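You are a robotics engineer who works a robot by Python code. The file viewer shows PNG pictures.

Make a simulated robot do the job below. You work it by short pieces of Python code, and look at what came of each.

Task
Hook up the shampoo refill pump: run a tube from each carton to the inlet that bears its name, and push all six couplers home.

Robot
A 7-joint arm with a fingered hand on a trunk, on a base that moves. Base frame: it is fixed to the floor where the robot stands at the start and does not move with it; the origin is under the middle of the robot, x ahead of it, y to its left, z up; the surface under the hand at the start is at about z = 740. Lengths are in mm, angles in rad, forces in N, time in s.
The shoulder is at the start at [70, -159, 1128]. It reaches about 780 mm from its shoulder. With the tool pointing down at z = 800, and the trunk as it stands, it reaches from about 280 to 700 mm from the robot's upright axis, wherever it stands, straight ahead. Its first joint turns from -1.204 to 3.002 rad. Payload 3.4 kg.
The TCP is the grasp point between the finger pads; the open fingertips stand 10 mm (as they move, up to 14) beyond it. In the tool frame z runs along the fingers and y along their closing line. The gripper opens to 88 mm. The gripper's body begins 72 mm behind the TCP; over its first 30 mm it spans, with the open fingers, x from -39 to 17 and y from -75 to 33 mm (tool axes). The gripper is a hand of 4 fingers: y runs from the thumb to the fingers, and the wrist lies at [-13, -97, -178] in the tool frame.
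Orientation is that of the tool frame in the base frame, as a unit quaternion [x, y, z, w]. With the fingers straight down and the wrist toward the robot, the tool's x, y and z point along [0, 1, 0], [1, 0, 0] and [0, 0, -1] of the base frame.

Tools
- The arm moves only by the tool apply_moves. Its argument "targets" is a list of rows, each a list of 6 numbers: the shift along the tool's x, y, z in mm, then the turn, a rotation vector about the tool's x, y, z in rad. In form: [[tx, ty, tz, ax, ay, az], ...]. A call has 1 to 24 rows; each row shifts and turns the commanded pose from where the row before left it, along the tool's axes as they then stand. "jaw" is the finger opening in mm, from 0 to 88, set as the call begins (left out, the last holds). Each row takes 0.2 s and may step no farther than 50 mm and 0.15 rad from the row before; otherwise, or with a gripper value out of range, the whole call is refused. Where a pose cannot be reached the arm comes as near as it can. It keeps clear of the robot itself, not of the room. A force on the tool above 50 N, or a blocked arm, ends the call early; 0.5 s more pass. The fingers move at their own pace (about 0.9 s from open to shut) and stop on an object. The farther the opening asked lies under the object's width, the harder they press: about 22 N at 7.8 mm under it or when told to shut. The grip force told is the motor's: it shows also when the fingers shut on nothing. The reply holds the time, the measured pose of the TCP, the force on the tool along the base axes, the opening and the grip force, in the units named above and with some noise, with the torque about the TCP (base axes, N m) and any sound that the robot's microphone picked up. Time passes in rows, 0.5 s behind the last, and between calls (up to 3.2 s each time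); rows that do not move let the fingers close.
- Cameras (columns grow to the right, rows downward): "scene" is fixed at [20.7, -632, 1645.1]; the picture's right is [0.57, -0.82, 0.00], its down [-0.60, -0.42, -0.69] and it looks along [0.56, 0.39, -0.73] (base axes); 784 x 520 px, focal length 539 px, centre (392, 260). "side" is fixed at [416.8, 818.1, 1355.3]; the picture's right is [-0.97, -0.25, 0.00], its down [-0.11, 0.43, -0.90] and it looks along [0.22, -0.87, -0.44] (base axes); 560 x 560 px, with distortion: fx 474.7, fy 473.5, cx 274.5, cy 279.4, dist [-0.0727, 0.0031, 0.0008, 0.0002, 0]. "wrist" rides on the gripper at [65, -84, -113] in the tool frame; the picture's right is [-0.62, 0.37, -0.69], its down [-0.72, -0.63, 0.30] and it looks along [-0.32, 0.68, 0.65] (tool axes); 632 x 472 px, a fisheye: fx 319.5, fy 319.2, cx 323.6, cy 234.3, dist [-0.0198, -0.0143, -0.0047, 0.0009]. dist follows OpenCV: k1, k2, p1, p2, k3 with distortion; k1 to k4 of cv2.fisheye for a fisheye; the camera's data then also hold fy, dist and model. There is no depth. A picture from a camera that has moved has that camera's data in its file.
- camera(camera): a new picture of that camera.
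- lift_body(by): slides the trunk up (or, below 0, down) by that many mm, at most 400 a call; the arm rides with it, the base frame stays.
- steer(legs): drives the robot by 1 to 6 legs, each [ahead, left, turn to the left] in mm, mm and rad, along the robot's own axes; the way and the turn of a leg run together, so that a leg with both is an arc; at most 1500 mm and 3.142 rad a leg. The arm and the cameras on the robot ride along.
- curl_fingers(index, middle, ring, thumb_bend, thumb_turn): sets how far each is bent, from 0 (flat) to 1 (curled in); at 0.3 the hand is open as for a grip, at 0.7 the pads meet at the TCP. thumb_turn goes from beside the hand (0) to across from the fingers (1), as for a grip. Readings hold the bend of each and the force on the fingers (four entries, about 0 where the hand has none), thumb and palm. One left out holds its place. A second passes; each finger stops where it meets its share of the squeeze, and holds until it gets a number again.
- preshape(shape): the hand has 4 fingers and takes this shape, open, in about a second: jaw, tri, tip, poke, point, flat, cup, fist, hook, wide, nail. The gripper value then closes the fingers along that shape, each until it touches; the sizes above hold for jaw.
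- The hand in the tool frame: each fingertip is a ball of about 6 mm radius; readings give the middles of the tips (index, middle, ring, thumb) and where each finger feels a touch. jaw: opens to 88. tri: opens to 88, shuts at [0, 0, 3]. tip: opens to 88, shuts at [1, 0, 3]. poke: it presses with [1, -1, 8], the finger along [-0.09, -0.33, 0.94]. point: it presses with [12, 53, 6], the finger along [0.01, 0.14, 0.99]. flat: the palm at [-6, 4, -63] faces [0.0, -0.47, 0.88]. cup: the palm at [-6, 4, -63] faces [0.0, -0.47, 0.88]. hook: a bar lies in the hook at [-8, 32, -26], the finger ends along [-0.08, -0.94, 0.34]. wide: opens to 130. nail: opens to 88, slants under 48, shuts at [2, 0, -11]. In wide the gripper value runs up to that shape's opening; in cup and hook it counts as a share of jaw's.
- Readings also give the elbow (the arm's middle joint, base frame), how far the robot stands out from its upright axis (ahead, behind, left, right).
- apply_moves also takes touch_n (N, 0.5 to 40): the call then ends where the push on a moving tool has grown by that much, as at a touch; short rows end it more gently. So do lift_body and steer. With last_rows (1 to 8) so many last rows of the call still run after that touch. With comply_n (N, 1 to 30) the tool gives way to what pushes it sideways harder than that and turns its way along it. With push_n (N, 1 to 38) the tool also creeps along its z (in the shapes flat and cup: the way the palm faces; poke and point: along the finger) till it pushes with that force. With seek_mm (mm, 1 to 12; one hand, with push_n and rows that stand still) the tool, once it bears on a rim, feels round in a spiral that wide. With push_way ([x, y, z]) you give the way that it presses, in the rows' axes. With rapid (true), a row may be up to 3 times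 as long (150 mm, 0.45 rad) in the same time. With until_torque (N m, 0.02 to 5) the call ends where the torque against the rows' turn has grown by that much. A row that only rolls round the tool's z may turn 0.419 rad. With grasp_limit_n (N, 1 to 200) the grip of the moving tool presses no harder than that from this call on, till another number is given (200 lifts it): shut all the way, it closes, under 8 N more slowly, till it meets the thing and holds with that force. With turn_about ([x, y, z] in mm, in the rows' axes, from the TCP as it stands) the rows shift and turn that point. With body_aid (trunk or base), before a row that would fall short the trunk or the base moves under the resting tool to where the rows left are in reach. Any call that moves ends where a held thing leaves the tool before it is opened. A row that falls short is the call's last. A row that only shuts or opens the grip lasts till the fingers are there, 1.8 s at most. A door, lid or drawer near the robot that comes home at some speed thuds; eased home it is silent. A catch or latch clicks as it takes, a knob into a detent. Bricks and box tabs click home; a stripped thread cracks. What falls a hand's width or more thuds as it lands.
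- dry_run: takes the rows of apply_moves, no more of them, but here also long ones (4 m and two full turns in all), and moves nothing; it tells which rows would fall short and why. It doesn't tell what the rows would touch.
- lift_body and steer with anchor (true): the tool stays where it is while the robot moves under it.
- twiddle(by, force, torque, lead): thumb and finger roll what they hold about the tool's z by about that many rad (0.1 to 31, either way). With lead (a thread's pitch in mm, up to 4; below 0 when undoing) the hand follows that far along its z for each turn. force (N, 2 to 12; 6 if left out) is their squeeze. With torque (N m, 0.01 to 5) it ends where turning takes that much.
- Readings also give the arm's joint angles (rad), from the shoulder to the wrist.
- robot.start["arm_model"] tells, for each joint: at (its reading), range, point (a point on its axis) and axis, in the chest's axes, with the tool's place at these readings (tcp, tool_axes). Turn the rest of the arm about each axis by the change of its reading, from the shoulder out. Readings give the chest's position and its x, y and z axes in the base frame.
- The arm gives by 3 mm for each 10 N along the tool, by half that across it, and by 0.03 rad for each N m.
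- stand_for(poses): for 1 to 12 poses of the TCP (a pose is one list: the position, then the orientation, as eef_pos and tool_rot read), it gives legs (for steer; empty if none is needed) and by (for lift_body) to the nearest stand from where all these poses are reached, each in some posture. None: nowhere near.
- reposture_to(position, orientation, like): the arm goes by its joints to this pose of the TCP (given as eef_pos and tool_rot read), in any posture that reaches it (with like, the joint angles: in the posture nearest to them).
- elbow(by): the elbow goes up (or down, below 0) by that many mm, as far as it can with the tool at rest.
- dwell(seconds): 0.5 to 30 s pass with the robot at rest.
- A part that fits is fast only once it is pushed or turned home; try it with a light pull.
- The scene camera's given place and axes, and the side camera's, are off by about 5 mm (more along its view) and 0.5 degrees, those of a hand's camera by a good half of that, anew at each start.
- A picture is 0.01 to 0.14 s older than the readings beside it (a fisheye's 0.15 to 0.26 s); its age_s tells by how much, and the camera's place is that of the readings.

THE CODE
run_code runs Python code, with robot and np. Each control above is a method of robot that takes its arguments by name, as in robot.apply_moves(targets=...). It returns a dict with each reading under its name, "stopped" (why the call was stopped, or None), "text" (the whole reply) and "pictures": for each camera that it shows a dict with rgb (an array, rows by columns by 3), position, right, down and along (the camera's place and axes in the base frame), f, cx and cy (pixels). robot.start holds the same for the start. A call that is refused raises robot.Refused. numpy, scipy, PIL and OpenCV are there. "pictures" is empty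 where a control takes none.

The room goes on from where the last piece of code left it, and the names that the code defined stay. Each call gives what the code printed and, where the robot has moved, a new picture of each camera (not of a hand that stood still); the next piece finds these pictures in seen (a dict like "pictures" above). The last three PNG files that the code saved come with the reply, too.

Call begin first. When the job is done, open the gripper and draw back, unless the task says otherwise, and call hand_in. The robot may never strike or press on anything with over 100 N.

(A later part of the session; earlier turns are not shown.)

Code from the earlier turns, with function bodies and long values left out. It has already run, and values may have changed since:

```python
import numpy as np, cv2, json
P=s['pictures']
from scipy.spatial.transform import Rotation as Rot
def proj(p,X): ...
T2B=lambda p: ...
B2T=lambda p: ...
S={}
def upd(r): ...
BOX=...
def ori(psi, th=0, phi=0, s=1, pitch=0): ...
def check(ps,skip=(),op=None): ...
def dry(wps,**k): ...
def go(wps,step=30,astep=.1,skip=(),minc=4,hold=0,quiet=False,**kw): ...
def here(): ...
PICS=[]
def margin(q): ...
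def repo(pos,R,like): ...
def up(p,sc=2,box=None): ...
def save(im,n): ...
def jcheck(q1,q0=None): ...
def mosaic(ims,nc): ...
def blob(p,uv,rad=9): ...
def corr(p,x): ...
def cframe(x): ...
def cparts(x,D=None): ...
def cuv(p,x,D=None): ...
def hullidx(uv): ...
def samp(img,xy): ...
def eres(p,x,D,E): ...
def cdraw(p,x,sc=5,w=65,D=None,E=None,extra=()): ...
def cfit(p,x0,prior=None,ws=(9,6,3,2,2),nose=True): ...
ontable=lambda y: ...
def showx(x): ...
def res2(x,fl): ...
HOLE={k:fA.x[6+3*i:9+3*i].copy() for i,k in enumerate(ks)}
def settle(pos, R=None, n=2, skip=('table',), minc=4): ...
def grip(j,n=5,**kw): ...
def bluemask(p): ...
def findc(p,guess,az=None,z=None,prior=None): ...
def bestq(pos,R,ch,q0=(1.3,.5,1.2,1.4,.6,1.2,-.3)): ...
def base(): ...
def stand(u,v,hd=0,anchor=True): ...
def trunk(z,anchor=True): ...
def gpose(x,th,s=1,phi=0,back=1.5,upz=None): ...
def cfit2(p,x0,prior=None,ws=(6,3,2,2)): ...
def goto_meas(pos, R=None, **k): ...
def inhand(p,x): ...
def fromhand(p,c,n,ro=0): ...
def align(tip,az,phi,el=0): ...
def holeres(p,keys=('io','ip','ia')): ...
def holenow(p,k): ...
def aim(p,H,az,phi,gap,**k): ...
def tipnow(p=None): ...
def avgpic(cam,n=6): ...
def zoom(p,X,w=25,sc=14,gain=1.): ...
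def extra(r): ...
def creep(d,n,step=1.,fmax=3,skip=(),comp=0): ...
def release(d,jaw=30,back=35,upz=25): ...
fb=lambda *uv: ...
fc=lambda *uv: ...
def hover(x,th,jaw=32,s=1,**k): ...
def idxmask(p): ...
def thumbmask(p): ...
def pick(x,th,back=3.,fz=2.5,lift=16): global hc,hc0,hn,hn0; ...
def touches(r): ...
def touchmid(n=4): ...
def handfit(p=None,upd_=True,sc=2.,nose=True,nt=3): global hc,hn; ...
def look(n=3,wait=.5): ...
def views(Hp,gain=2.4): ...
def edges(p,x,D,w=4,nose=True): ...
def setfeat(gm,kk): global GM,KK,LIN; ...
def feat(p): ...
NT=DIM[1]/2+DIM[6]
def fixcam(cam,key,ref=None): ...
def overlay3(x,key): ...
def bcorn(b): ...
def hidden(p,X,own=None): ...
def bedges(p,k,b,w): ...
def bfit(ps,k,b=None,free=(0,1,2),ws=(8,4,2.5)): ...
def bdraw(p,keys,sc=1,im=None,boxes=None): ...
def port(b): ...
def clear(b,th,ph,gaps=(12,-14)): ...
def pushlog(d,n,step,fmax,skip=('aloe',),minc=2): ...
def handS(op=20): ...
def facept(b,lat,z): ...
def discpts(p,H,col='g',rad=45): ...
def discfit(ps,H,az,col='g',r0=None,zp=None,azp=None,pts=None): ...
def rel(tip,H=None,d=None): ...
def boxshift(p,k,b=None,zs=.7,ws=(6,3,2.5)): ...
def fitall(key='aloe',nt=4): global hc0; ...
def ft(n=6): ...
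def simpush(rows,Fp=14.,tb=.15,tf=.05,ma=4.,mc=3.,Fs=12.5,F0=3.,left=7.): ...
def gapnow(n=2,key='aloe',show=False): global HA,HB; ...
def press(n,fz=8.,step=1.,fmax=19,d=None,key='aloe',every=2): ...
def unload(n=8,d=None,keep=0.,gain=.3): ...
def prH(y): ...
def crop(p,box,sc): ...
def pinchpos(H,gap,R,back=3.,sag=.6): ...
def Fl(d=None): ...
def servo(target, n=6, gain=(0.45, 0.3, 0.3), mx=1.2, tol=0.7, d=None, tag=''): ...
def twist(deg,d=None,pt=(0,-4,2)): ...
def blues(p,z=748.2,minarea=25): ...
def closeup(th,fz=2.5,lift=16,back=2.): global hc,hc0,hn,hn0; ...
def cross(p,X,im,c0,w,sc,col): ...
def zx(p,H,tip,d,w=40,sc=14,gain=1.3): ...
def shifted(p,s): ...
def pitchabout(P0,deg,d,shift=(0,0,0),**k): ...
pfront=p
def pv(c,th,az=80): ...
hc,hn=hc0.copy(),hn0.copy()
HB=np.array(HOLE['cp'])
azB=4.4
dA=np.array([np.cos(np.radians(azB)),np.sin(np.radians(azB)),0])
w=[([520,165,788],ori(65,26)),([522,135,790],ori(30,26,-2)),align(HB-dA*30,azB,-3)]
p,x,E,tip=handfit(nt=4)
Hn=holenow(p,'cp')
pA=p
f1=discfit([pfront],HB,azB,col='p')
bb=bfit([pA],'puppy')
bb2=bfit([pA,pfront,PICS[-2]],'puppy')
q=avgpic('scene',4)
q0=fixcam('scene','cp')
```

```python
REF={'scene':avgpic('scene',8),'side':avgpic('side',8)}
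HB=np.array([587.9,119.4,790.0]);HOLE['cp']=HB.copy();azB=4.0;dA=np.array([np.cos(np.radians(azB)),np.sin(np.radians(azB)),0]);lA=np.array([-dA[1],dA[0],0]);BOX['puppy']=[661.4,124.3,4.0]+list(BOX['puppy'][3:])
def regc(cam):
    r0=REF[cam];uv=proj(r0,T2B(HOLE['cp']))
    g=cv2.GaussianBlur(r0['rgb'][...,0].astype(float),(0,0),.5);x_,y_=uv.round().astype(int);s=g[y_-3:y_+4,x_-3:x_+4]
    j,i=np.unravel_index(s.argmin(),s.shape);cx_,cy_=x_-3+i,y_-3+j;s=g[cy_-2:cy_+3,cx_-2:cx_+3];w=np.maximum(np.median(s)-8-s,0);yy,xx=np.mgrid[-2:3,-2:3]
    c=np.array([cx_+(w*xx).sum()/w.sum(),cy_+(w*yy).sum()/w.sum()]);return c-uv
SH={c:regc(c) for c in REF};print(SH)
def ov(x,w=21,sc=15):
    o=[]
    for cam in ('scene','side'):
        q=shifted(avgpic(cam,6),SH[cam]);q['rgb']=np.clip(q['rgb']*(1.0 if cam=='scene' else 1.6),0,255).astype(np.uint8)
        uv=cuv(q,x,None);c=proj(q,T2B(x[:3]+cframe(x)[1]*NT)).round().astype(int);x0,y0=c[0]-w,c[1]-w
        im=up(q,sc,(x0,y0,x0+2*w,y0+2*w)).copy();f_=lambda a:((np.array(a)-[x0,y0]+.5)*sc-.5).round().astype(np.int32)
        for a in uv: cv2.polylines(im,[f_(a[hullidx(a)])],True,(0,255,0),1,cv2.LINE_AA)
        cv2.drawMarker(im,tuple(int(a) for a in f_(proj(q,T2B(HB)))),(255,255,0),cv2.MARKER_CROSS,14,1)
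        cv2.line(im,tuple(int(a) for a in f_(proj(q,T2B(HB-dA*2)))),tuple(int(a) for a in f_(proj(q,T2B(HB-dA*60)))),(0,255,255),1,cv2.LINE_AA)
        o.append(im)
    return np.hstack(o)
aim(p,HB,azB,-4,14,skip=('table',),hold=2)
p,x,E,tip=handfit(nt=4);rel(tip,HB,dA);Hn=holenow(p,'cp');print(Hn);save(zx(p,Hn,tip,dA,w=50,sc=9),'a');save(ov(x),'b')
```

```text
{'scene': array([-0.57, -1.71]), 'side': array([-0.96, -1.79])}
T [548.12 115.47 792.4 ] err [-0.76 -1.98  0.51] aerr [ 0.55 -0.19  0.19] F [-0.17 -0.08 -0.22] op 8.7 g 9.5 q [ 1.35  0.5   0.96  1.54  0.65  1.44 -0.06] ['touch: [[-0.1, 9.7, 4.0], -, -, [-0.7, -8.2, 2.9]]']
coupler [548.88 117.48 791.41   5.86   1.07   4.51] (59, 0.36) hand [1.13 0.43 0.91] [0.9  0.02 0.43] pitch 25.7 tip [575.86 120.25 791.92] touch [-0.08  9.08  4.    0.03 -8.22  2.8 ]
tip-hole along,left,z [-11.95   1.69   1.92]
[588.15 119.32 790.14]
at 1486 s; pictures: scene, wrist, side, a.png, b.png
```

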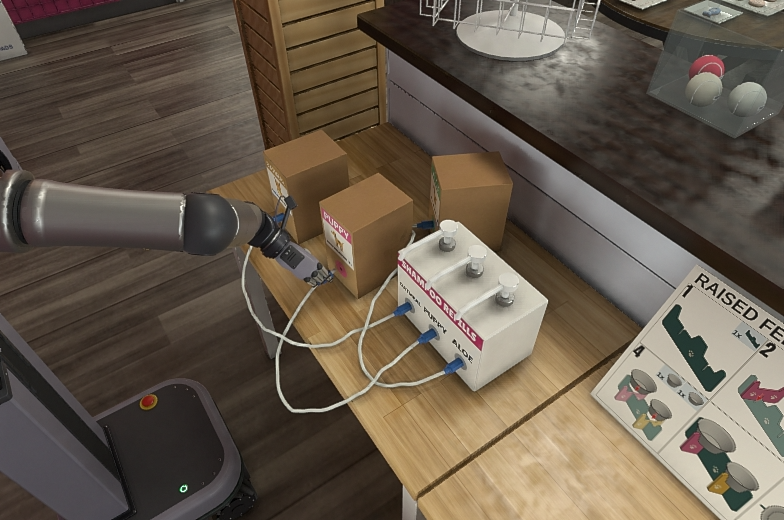

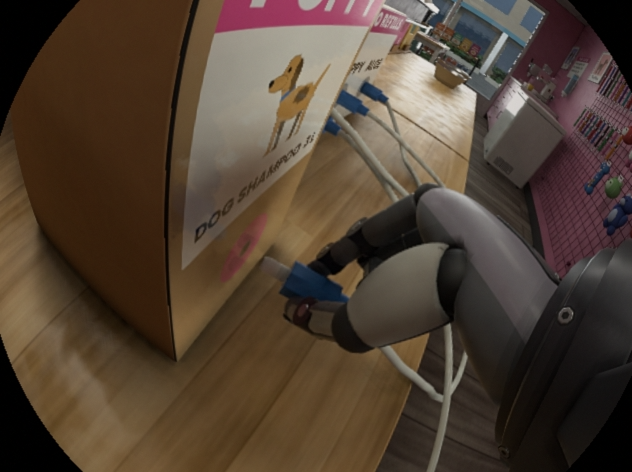

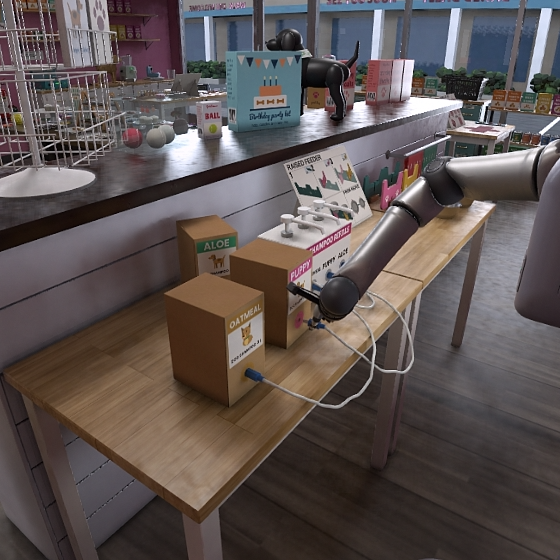

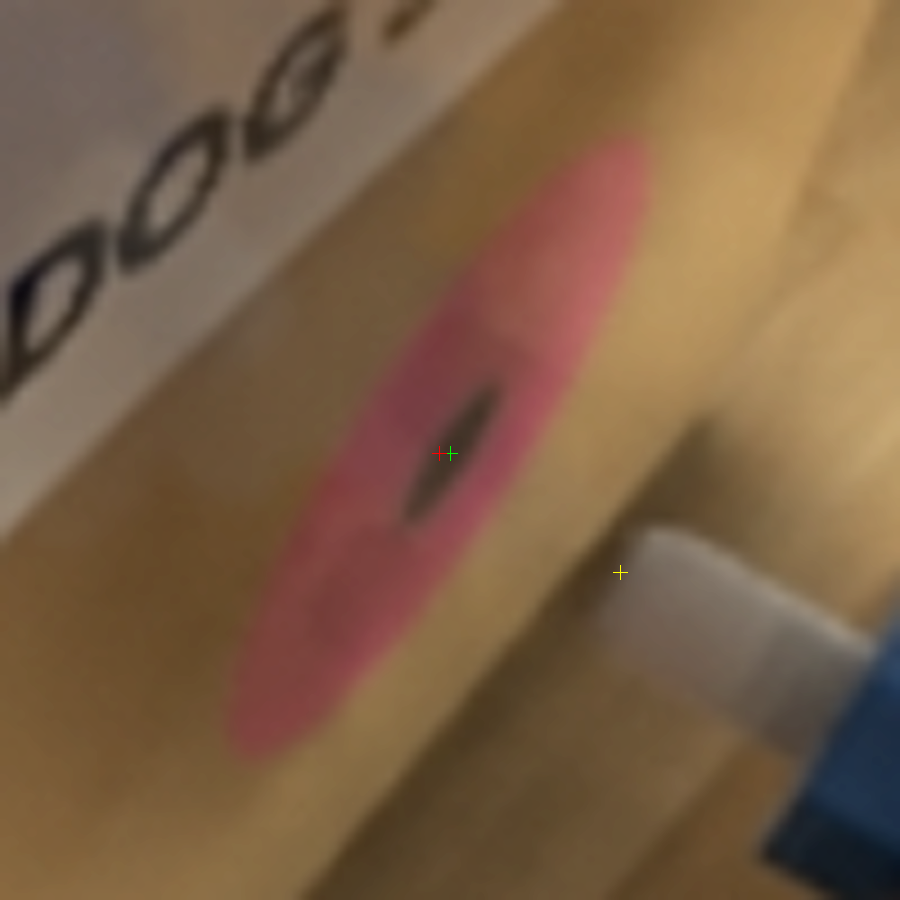

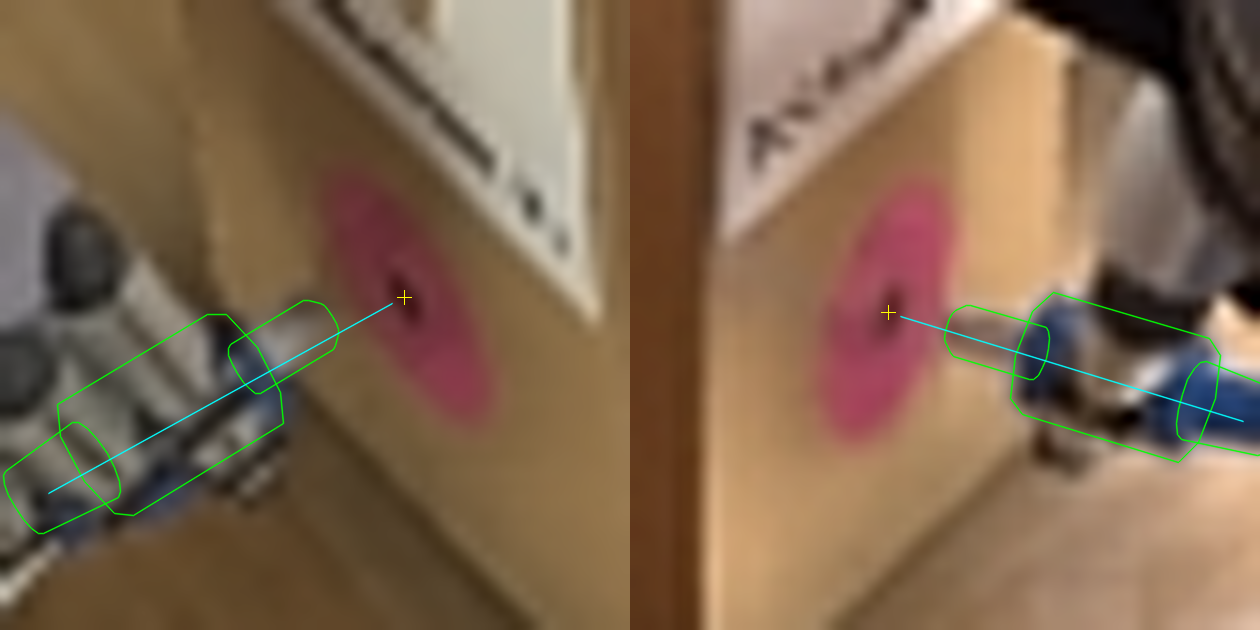

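```python
go([(here()+dA*4-lA*1.3+[0,0,-1.5],None)],step=3,skip=('table',),hold=3)
hc0,hn0=np.array([.9,.5,1.1]),hn.copy()
p,x,E,tip=handfit(nt=4);rel(tip,HB,dA);Hn=holenow(p,'cp');print(Hn);save(np.hstack([zx(p,Hn,tip,dA,w=45,sc=8),cdraw(p,x,sc=6,w=60,E=E)]),'a');save(ov(x),'b')
```

```text
T [552.08 117.72 790.  ] err [-0.89  1.29 -0.39] aerr [ 0.55 -0.19  0.19] F [-0.02 -0.05 -0.17] op 8.7 g 9.6 q [ 1.35  0.49  0.97  1.52  0.66  1.42 -0.07] ['touch: [[1.7, 9.7, 3.7], -, -, [1.8, -8.7, 1.9]]']
coupler [553.7  116.07 789.85   6.86   2.97   5.41] (44, 0.18) hand [2.49 1.03 1.15] [0.92 0.   0.4 ] pitch 23.7 tip [580.6  119.31 791.26] touch [ 1.83 10.1   3.83  2.   -8.05  1.98]
tip-hole along,left,z [-7.28  0.42  1.26]
hole not seen
[587.9 119.4 790. ]
at 1490 s; pictures: scene, wrist, side, a.png, b.png
```

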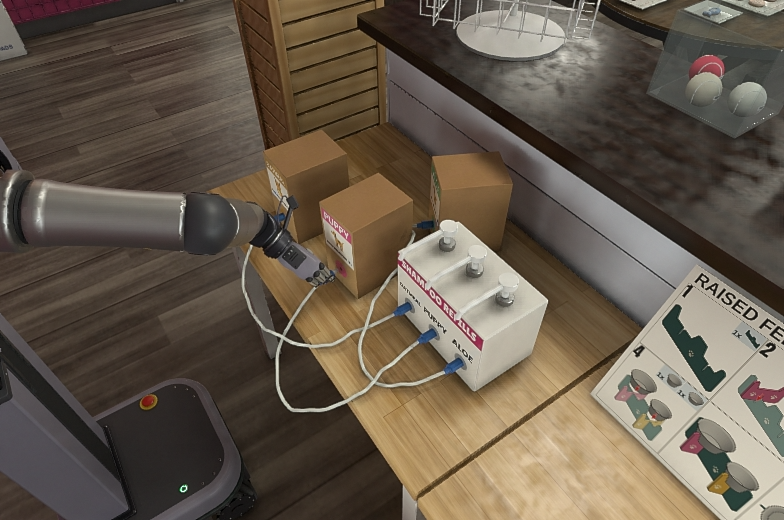

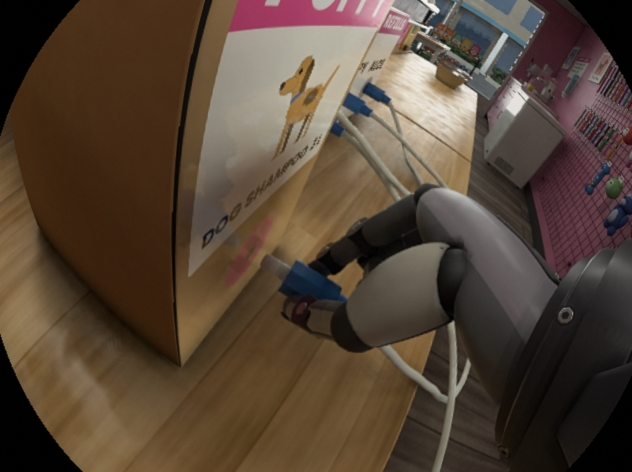

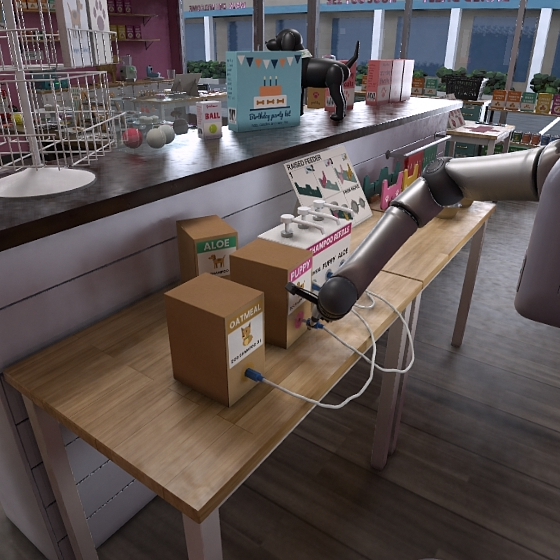

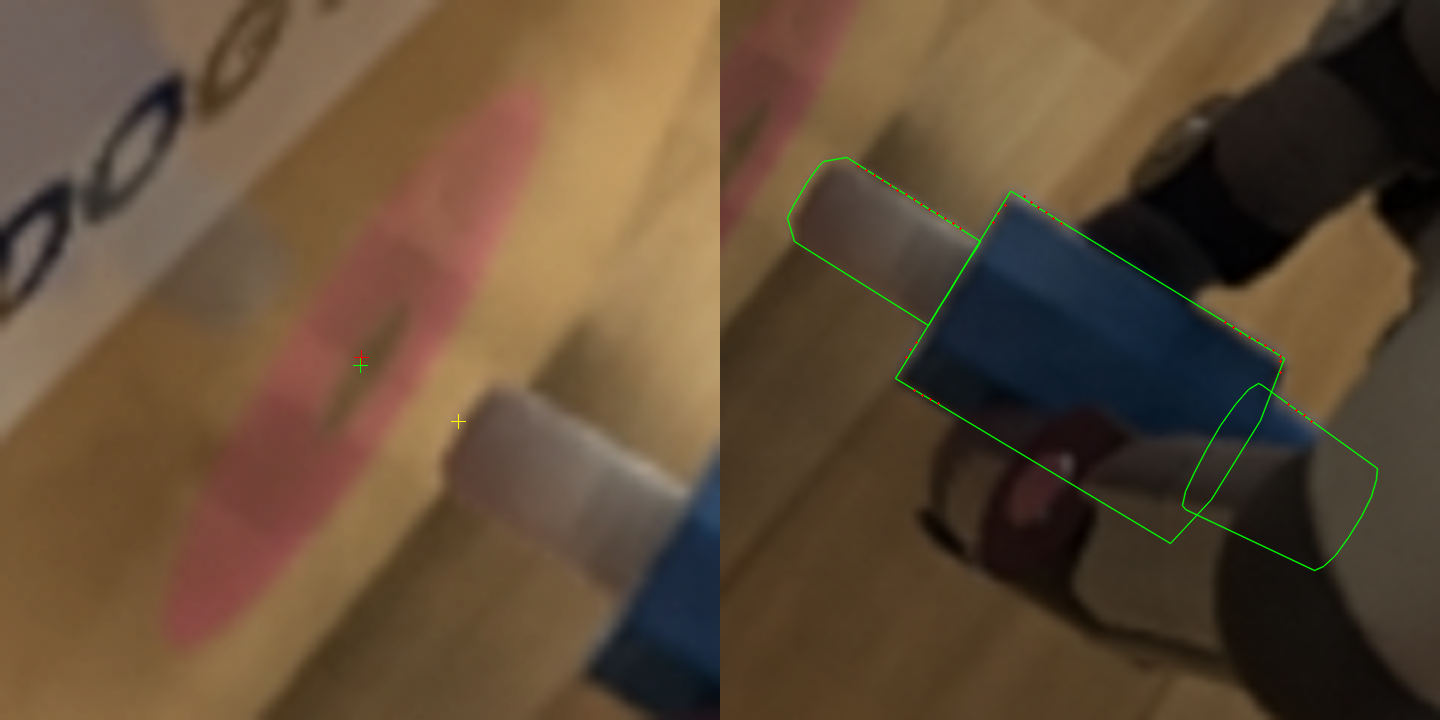

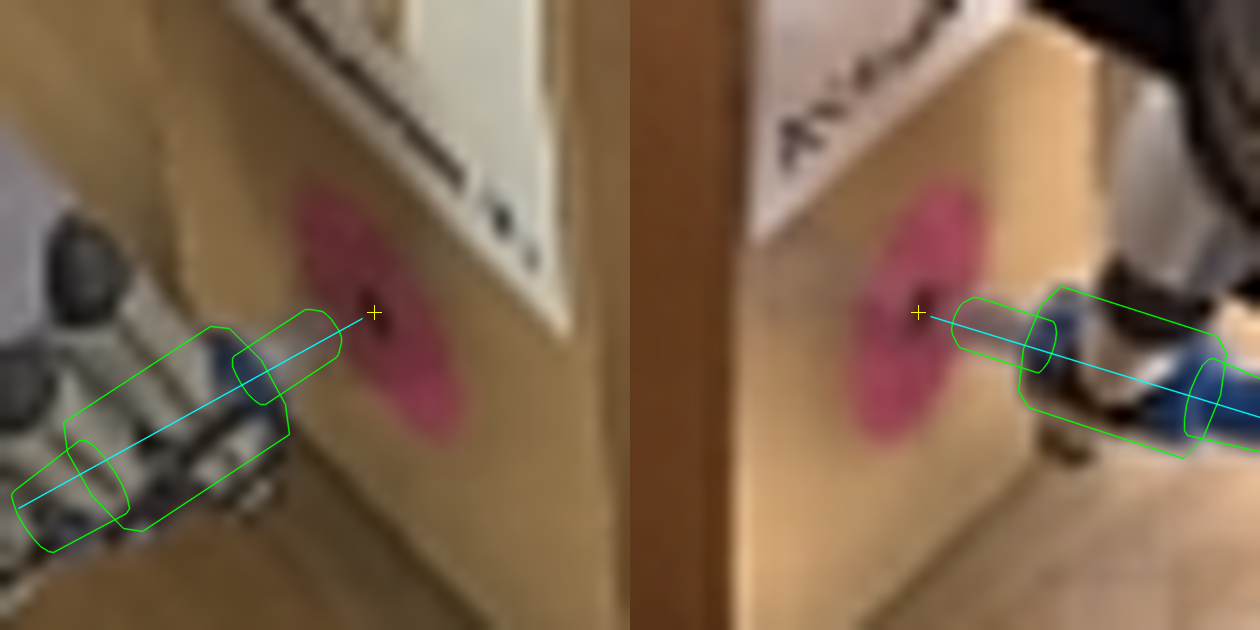

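```python
Q=Rot.from_rotvec(T2B([0,0,1])*np.radians(-1.5)).as_matrix()@Rot.from_rotvec(T2B(np.cross(dA,[0,0,1]))*np.radians(-1.5)).as_matrix()
c_=T2B(tip)+S['cp']-p['tp']
go([(B2T(c_+Q@(S['cp']-c_))+dA*2+[0,0,-.8]-lA*.2,Q@S['cR'])],hold=3,astep=.03,step=3,skip=('table',))
p,x,E,tip=handfit(nt=3);rel(tip,HB,dA);save(np.hstack([zx(p,HB,tip,dA,w=45,sc=8),cdraw(p,x,sc=6,w=60,E=E)]),'a');save(ov(x),'b')
```

```text
T [552.95 116.55 788.2 ] err [-1.94 -0.6  -2.17] aerr [0.27 0.31 0.1 ] F [-0.22  0.07 -0.34] op 8.7 g 9.7 q [ 1.35  0.47  0.98  1.49  0.71  1.44 -0.1 ] ['touch: [[1.6, 10.0, 4.4], -, -, [2.4, -7.8, 2.0]]']
coupler [555.37 117.6  790.35   5.07   0.73   4.52] (42, 0.2) hand [2.53 0.92 0.95] [0.91 0.01 0.41] pitch 24.1 tip [582.4  120.   790.69] touch [ 2.23  9.67  4.27  2.13 -7.83  1.7 ]
tip-hole along,left,z [-5.44  0.98  0.69]
at 1494 s; pictures: scene, wrist, side, a.png, b.png
```

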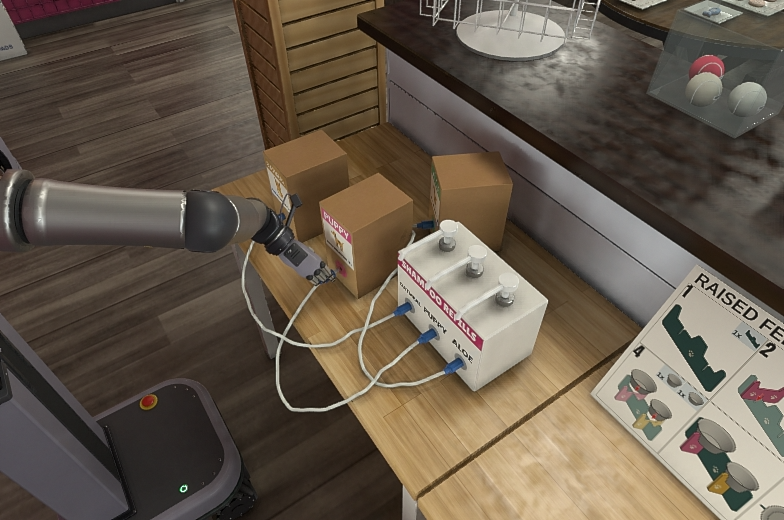

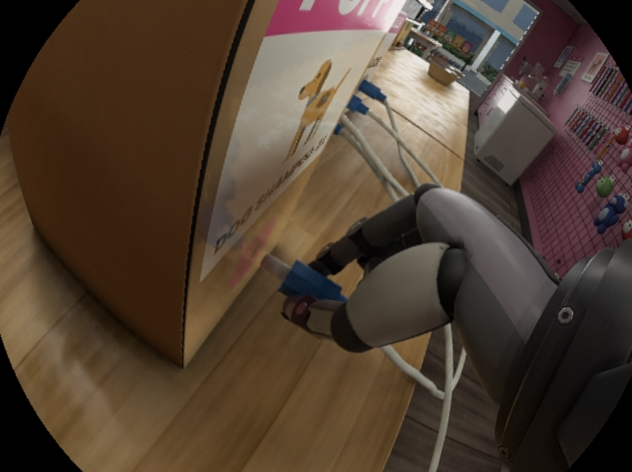

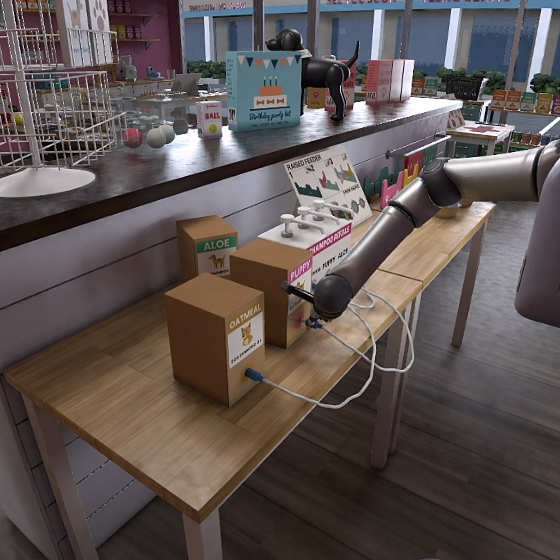

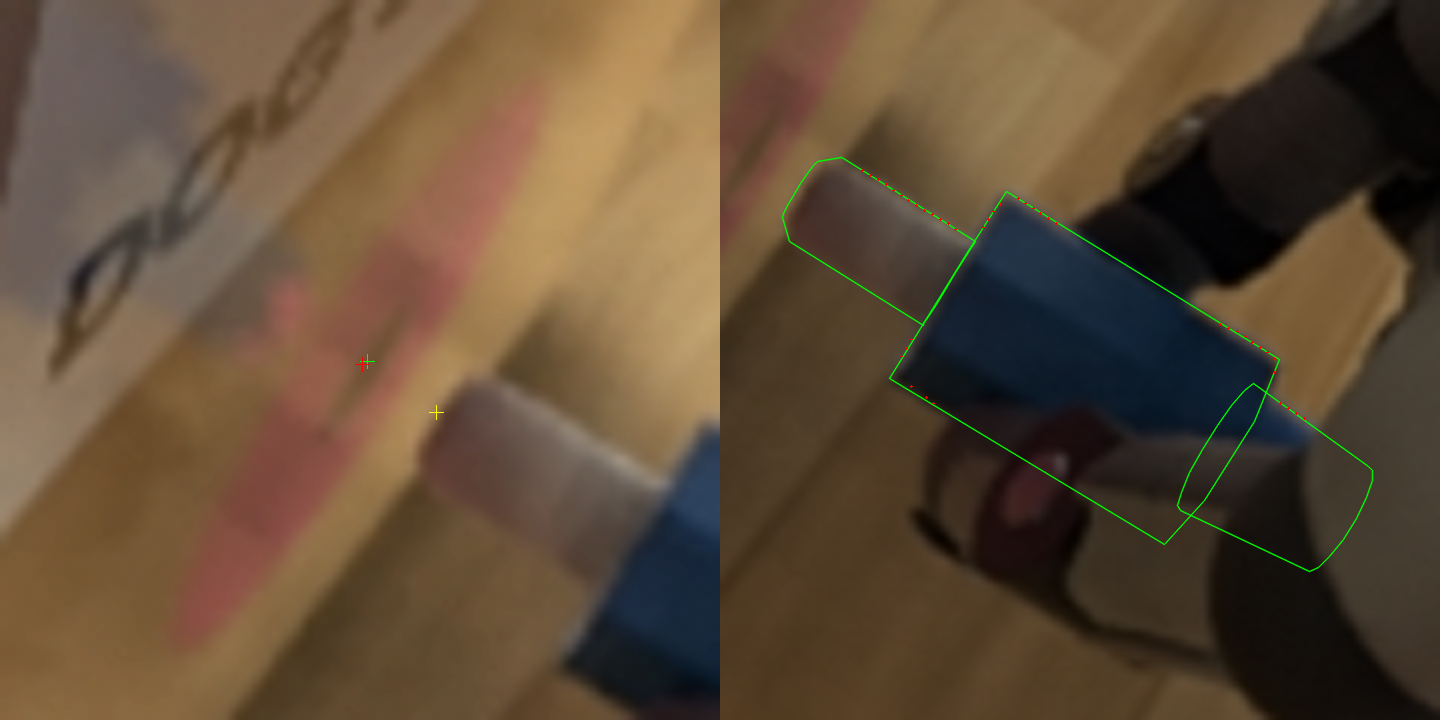

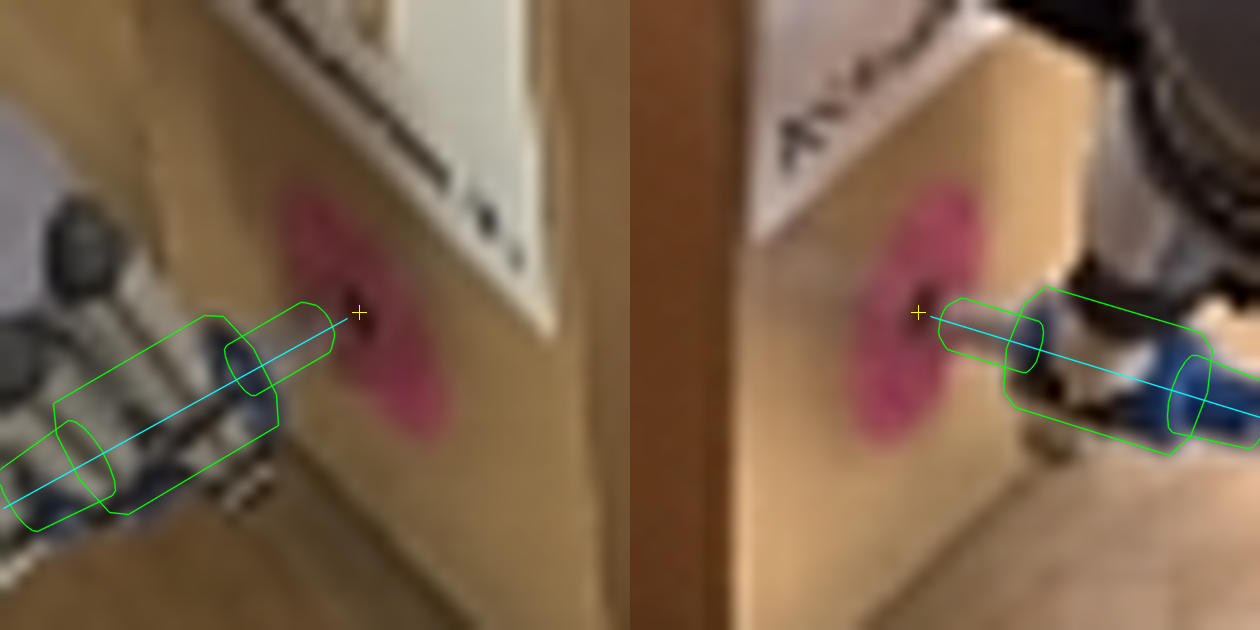

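```python
go([(here()+dA*2.5-lA*.4+[0,0,-.3],None)],step=3,skip=('table',),hold=3)
creep(dA,11,1.1,3.5,skip=('table',),comp=.1)
```

```text
T [556.27 117.39 788.9 ] err [-1.14  0.46 -1.17] aerr [0.27 0.31 0.1 ] F [-0.13 -0.42 -0.22] op 8.6 g 10.4 q [ 1.34  0.47  0.98  1.48  0.71  1.43 -0.11] ['touch: [[1.4, 10.4, 3.8], -, -, [1.7, -8.6, 2.5]]']
0 tip [587.73 118.68 790.27] F [-0.43  0.52 -0.11] g 9.9 [0.5, 10.7, 5.1] [3.2, -11.8, 2.1] []
1 tip [588.59 118.37 790.44] F [ 0.21  0.17 -0.06] g 10.1 [0.5, 10.7, 5.1] [2.1, -12.0, 2.4] []
2 tip [589.03 116.93 789.57] F [ 0.04 -0.13  0.08] g 10.0 [0.5, 10.7, 5.1] [0.4, -12.0, 2.7] []
3 tip [590.36 118.5  789.74] F [-0.36 -0.06  0.18] g 9.7 [0.5, 10.7, 5.1] [-0.2, -12.1, 1.0] []
4 tip [590.79 119.63 790.17] F [-0.94 -0.26 -0.2 ] g 9.9 [0.5, 10.7, 5.1] [-0.2, -12.1, 1.0] []
5 tip [591.26 119.81 790.57] F [-3.03 -1.18 -0.03] g 22.0 [-0.7, 10.3, 3.8] [-1.5, -12.3, 1.5] []
6 tip [591.81 119.45 789.1 ] F [-4.57 -1.47 -0.26] g 22.7 [0.9, 9.1, 4.3] [-0.8, -11.0, 2.2] []
at 1502 s; pictures: scene, wrist, side
```

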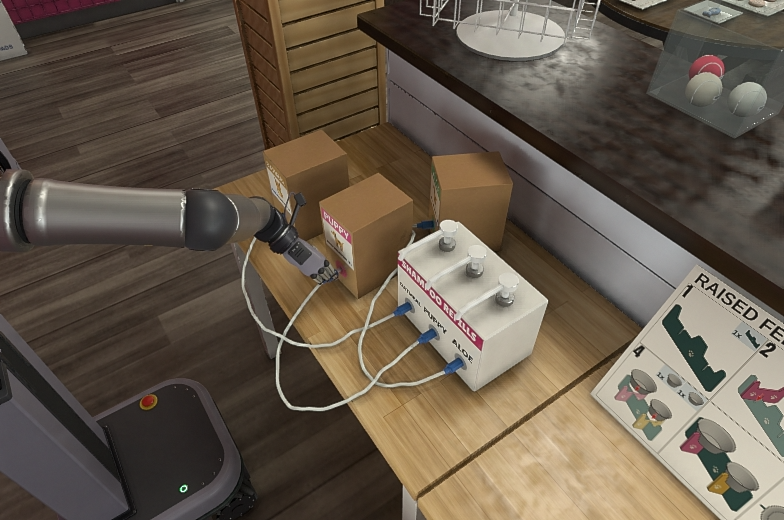

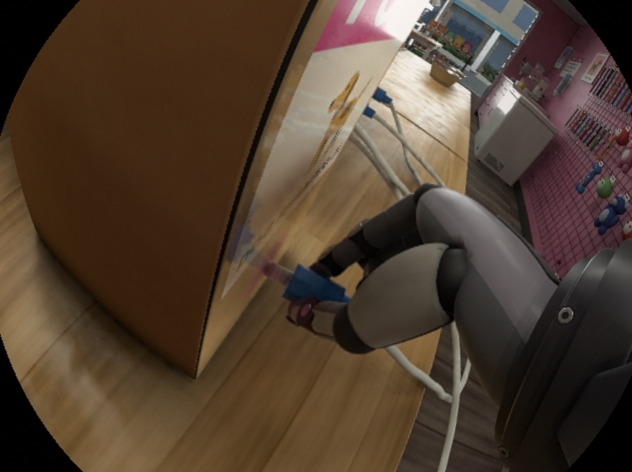

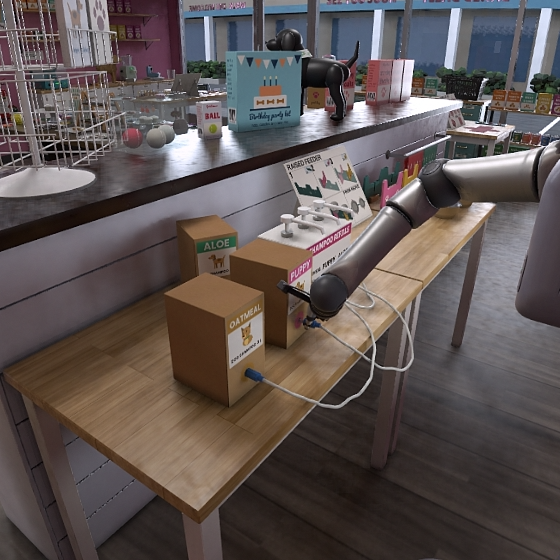

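```python
hcS,hnS=hc.copy(),hn.copy()
p,x,E,tip=handfit(nt=3,nose=False);rel(tip,HB,dA);print(Fl(dA));save(np.hstack([zx(p,HB,tip,dA,w=45,sc=8),cdraw(p,x,sc=6,w=60,E=E)]),'a');save(ov(x),'b')
```

```text
coupler [562.42 117.27 788.85   5.37  -3.68  46.9 ] (31, 0.26) hand [0.31 0.59 0.24] [ 0.88 -0.    0.48] pitch 28.4 tip [589.39 119.8  787.11] touch [ 1.13  9.33  3.9   0.4  -8.17  2.37]
tip-hole along,left,z [ 1.51  0.29 -2.89]
[ 6.14  0.35 -0.26]
at 1505 s; pictures: scene, wrist, side, a.png, b.png
```

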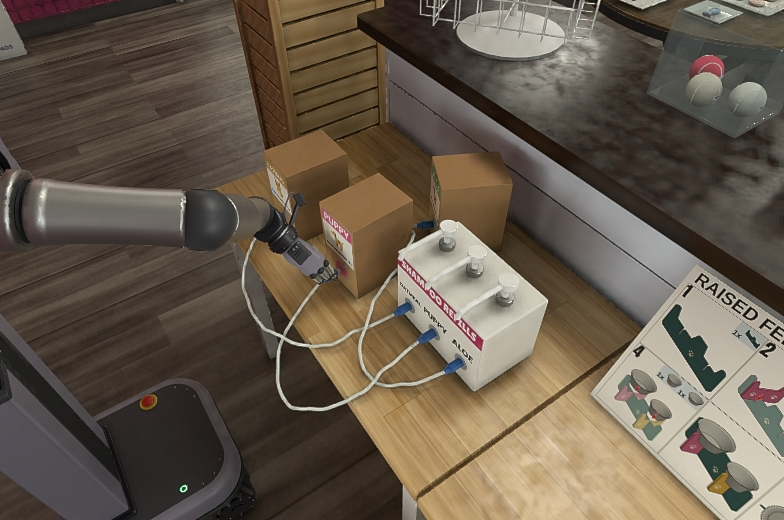

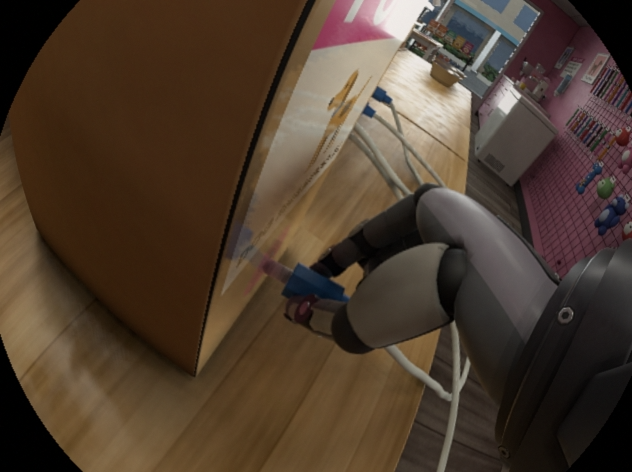

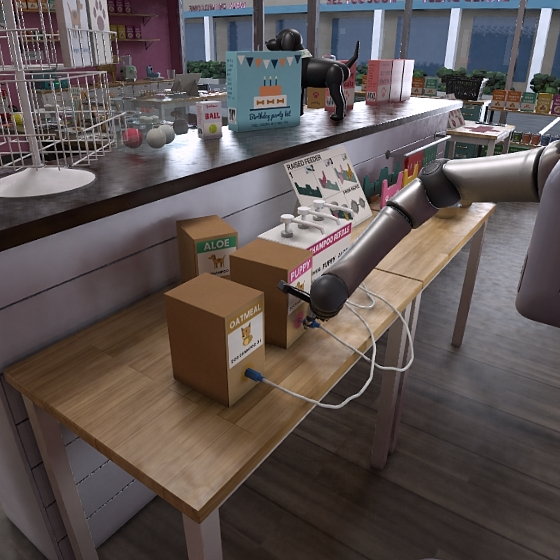

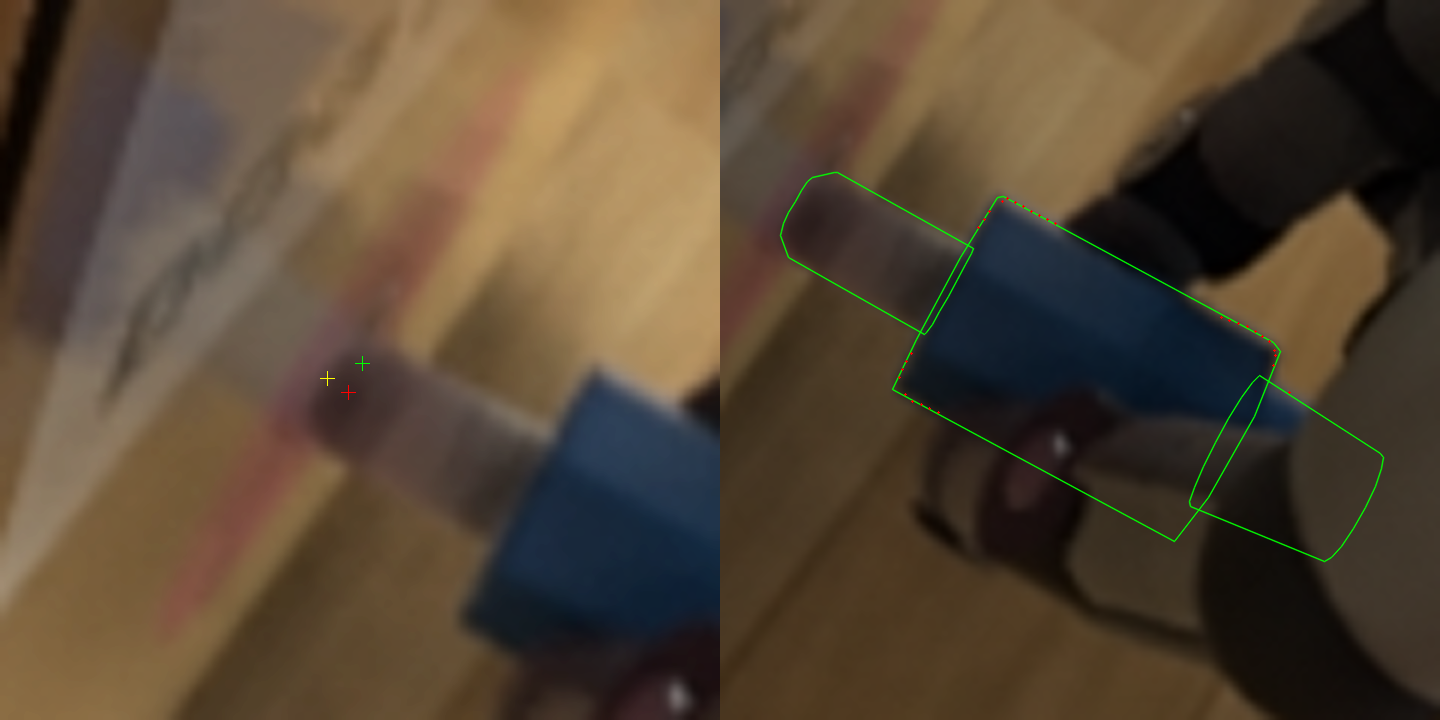

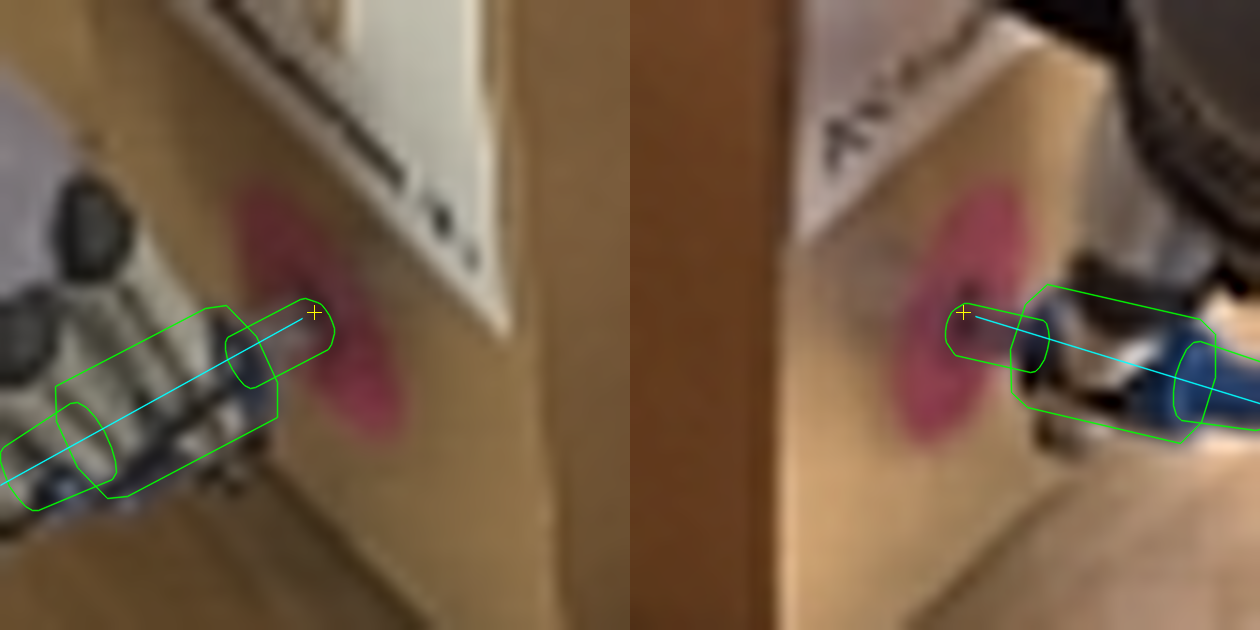

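```python
go([(here()-dA*11,None)],step=3,skip=('table',),hold=3)
for i in range(14):
    r=upd(robot.dwell(seconds=.5));q=robot.camera(camera='wrist')['pictures']['wrist'];m=bluemask(q);yy,xx=np.nonzero(m[240:320,270:360])
    print(i,r['grasp_force'],r['fingertips'][0],r['fingertips'][3],'blue',np.round([xx.mean(),yy.mean(),np.sort(xx)[:15].mean(),np.sort(yy)[:15].mean()],1))
p,x,E,tip=handfit(nt=3);rel(tip,HB,dA);save(np.hstack([zx(p,HB,tip,dA,w=45,sc=8),cdraw(p,x,sc=6,w=60,E=E)]),'a');save(ov(x),'b')
```

```text
T [554.57 115.67 788.8 ] err [ 0.45 -0.96 -1.26] aerr [0.16 0.15 0.18] F [-0.02  0.28 -0.06] op 8.3 g 10.2 q [ 1.34  0.47  0.98  1.48  0.71  1.43 -0.1 ] ['touch: [[1.6, 9.2, 4.0], -, -, [2.1, -9.5, 2.3]]']
0 10.3 [-0.4, 10.3, 3.9] [3.4, -13.2, 3.0] blue [39.6 43.1 14.9 24.1]
1 9.5 [-0.4, 10.3, 3.9] [2.3, -11.7, 1.8] blue [40.7 44.1 15.2 25.3]
2 10.0 [-0.4, 10.3, 3.9] [2.3, -11.7, 1.8] blue [41.1 44.2 16.  25.1]
3 9.9 [1.0, 9.7, 4.1] [-1.6, -13.2, 1.8] blue [42.3 46.7 15.4 27. ]
4 9.9 [1.0, 9.7, 4.1] [-1.6, -13.2, 1.8] blue [43.3 47.5 15.5 27.5]
5 10.4 [1.6, 10.1, 4.3] [-0.5, -13.3, 1.8] blue [43.  47.3 15.4 26.9]
6 10.0 [-0.2, 11.2, 4.0] [0.7, -13.8, 2.3] blue [42.2 46.3 16.  27. ]
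7 9.5 [-0.2, 11.2, 4.0] [0.7, -13.8, 2.3] blue [42.2 46.1 15.9 26.6]
8 9.7 [-0.2, 11.2, 4.0] [0.7, -13.8, 2.3] blue [42.  46.2 15.9 26.8]
9 9.9 [-0.2, 11.2, 4.0] [0.7, -13.8, 2.3] blue [42.  46.3 15.9 26.6]
10 10.0 [-0.2, 11.2, 4.0] [0.7, -13.8, 2.3] blue [42.1 46.3 15.9 26.8]
11 10.1 [-0.2, 11.2, 4.0] [0.7, -13.8, 2.3] blue [42.1 46.3 15.7 26.6]
12 10.2 [-0.2, 11.2, 4.0] [0.7, -13.8, 2.3] blue [42.1 46.3 15.9 26.8]
13 9.6 [-0.2, 11.2, 4.0] [0.7, -13.8, 2.3] blue [42.2 46.2 16.1 26.6]
coupler [555.41 115.91 788.87   4.97   2.05  50.6 ] (45, 0.2) hand [1.67 1.24 0.94] [0.92 0.01 0.39] pitch 22.8 tip [582.43 118.26 789.84] touch [ 1.73  9.97  4.2   0.5  -7.5   3.27]
tip-hole along,left,z [-5.54 -0.75 -0.16]
at 1516 s; pictures: scene, wrist, side, a.png, b.png
```

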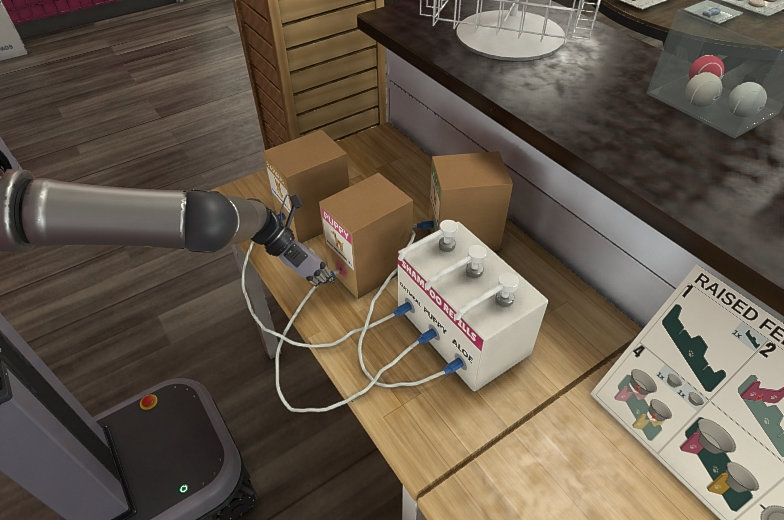

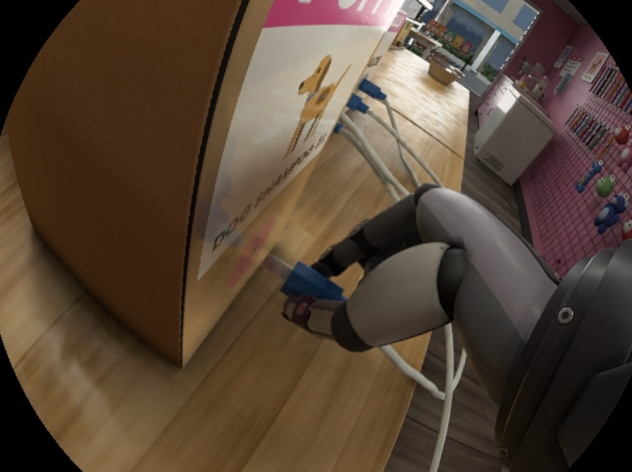

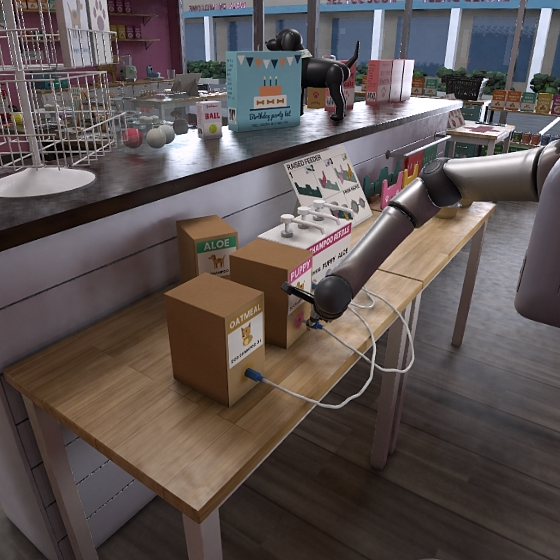

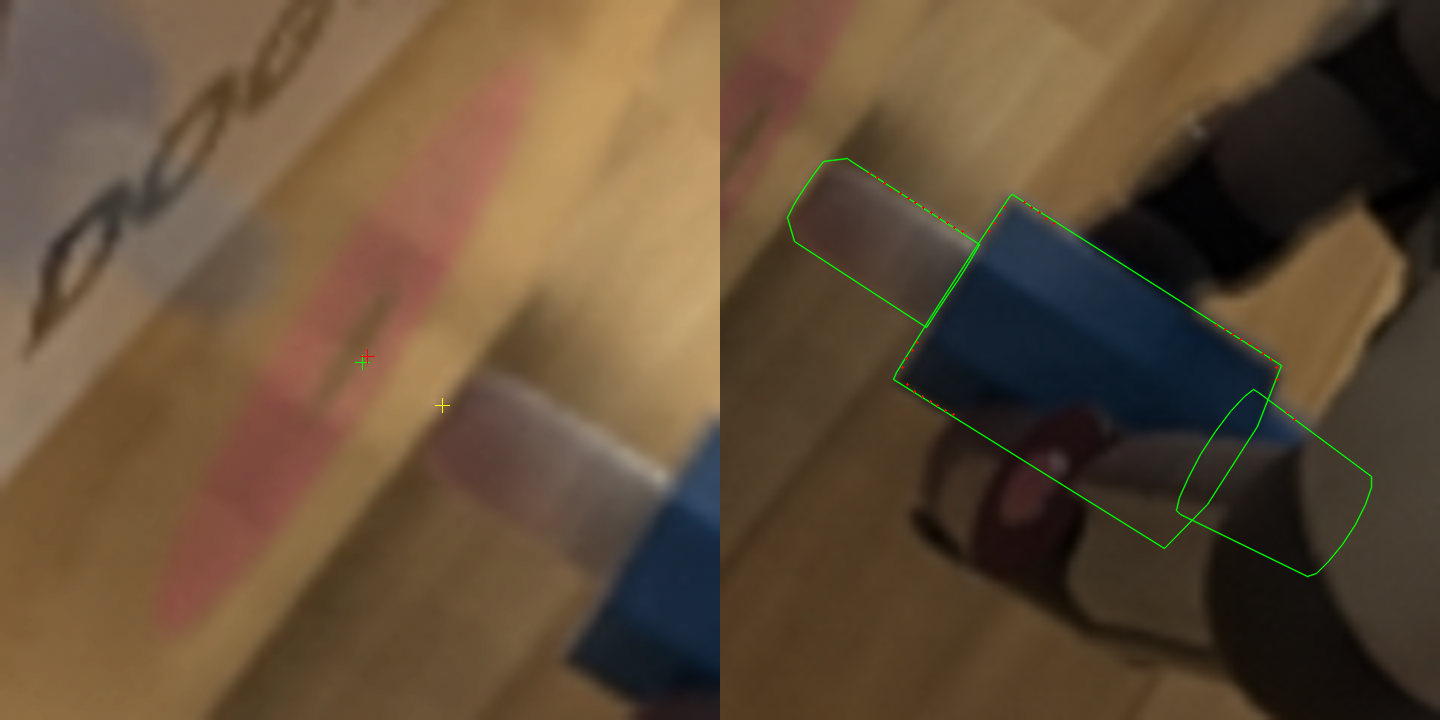

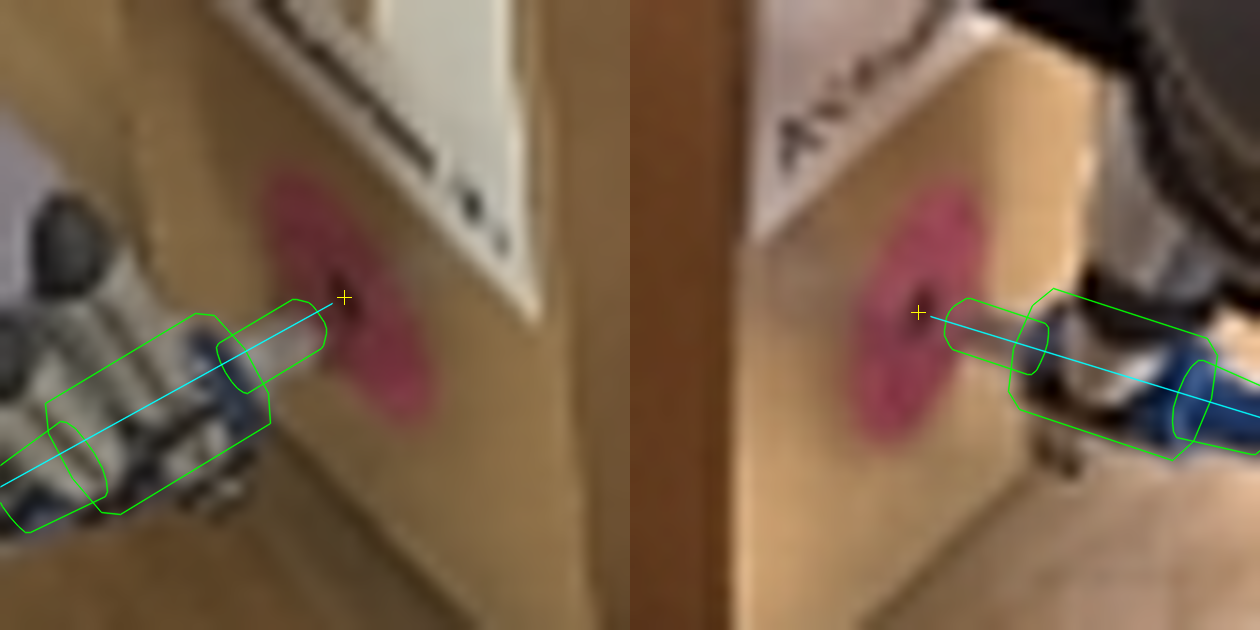

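```python
go([(here()+dA*1.5+lA*.6+[0,0,1.7],None)],step=3,skip=('table',),hold=4)
p,x,E,tip=handfit(nt=3);rel(tip,HB,dA);save(np.hstack([zx(p,HB,tip,dA,w=45,sc=8),cdraw(p,x,sc=6,w=60,E=E)]),'a');save(ov(x,w=14,sc=24),'b')
```

```text
T [554.48 116.17 791.7 ] err [-1.09 -1.16 -0.06] aerr [0.16 0.15 0.18] F [-0.09 -0.31 -0.25] op 8.9 g 9.9 q [ 1.35  0.47  0.98  1.48  0.71  1.43 -0.1 ] ['touch: [[-0.4, 10.3, 3.9], -, -, [0.5, -8.2, 3.6]]']
coupler [554.88 117.05 790.44   5.34   0.48   4.48] (42, 0.16) hand [1.14 0.97 0.61] [0.91 0.   0.41] pitch 24.4 tip [581.9  119.57 790.67] touch [-0.27 10.17  3.43  1.27 -8.23  3.  ]
tip-hole along,left,z [-5.98  0.59  0.67]
at 1519 s; pictures: scene, wrist, side, a.png, b.png
```

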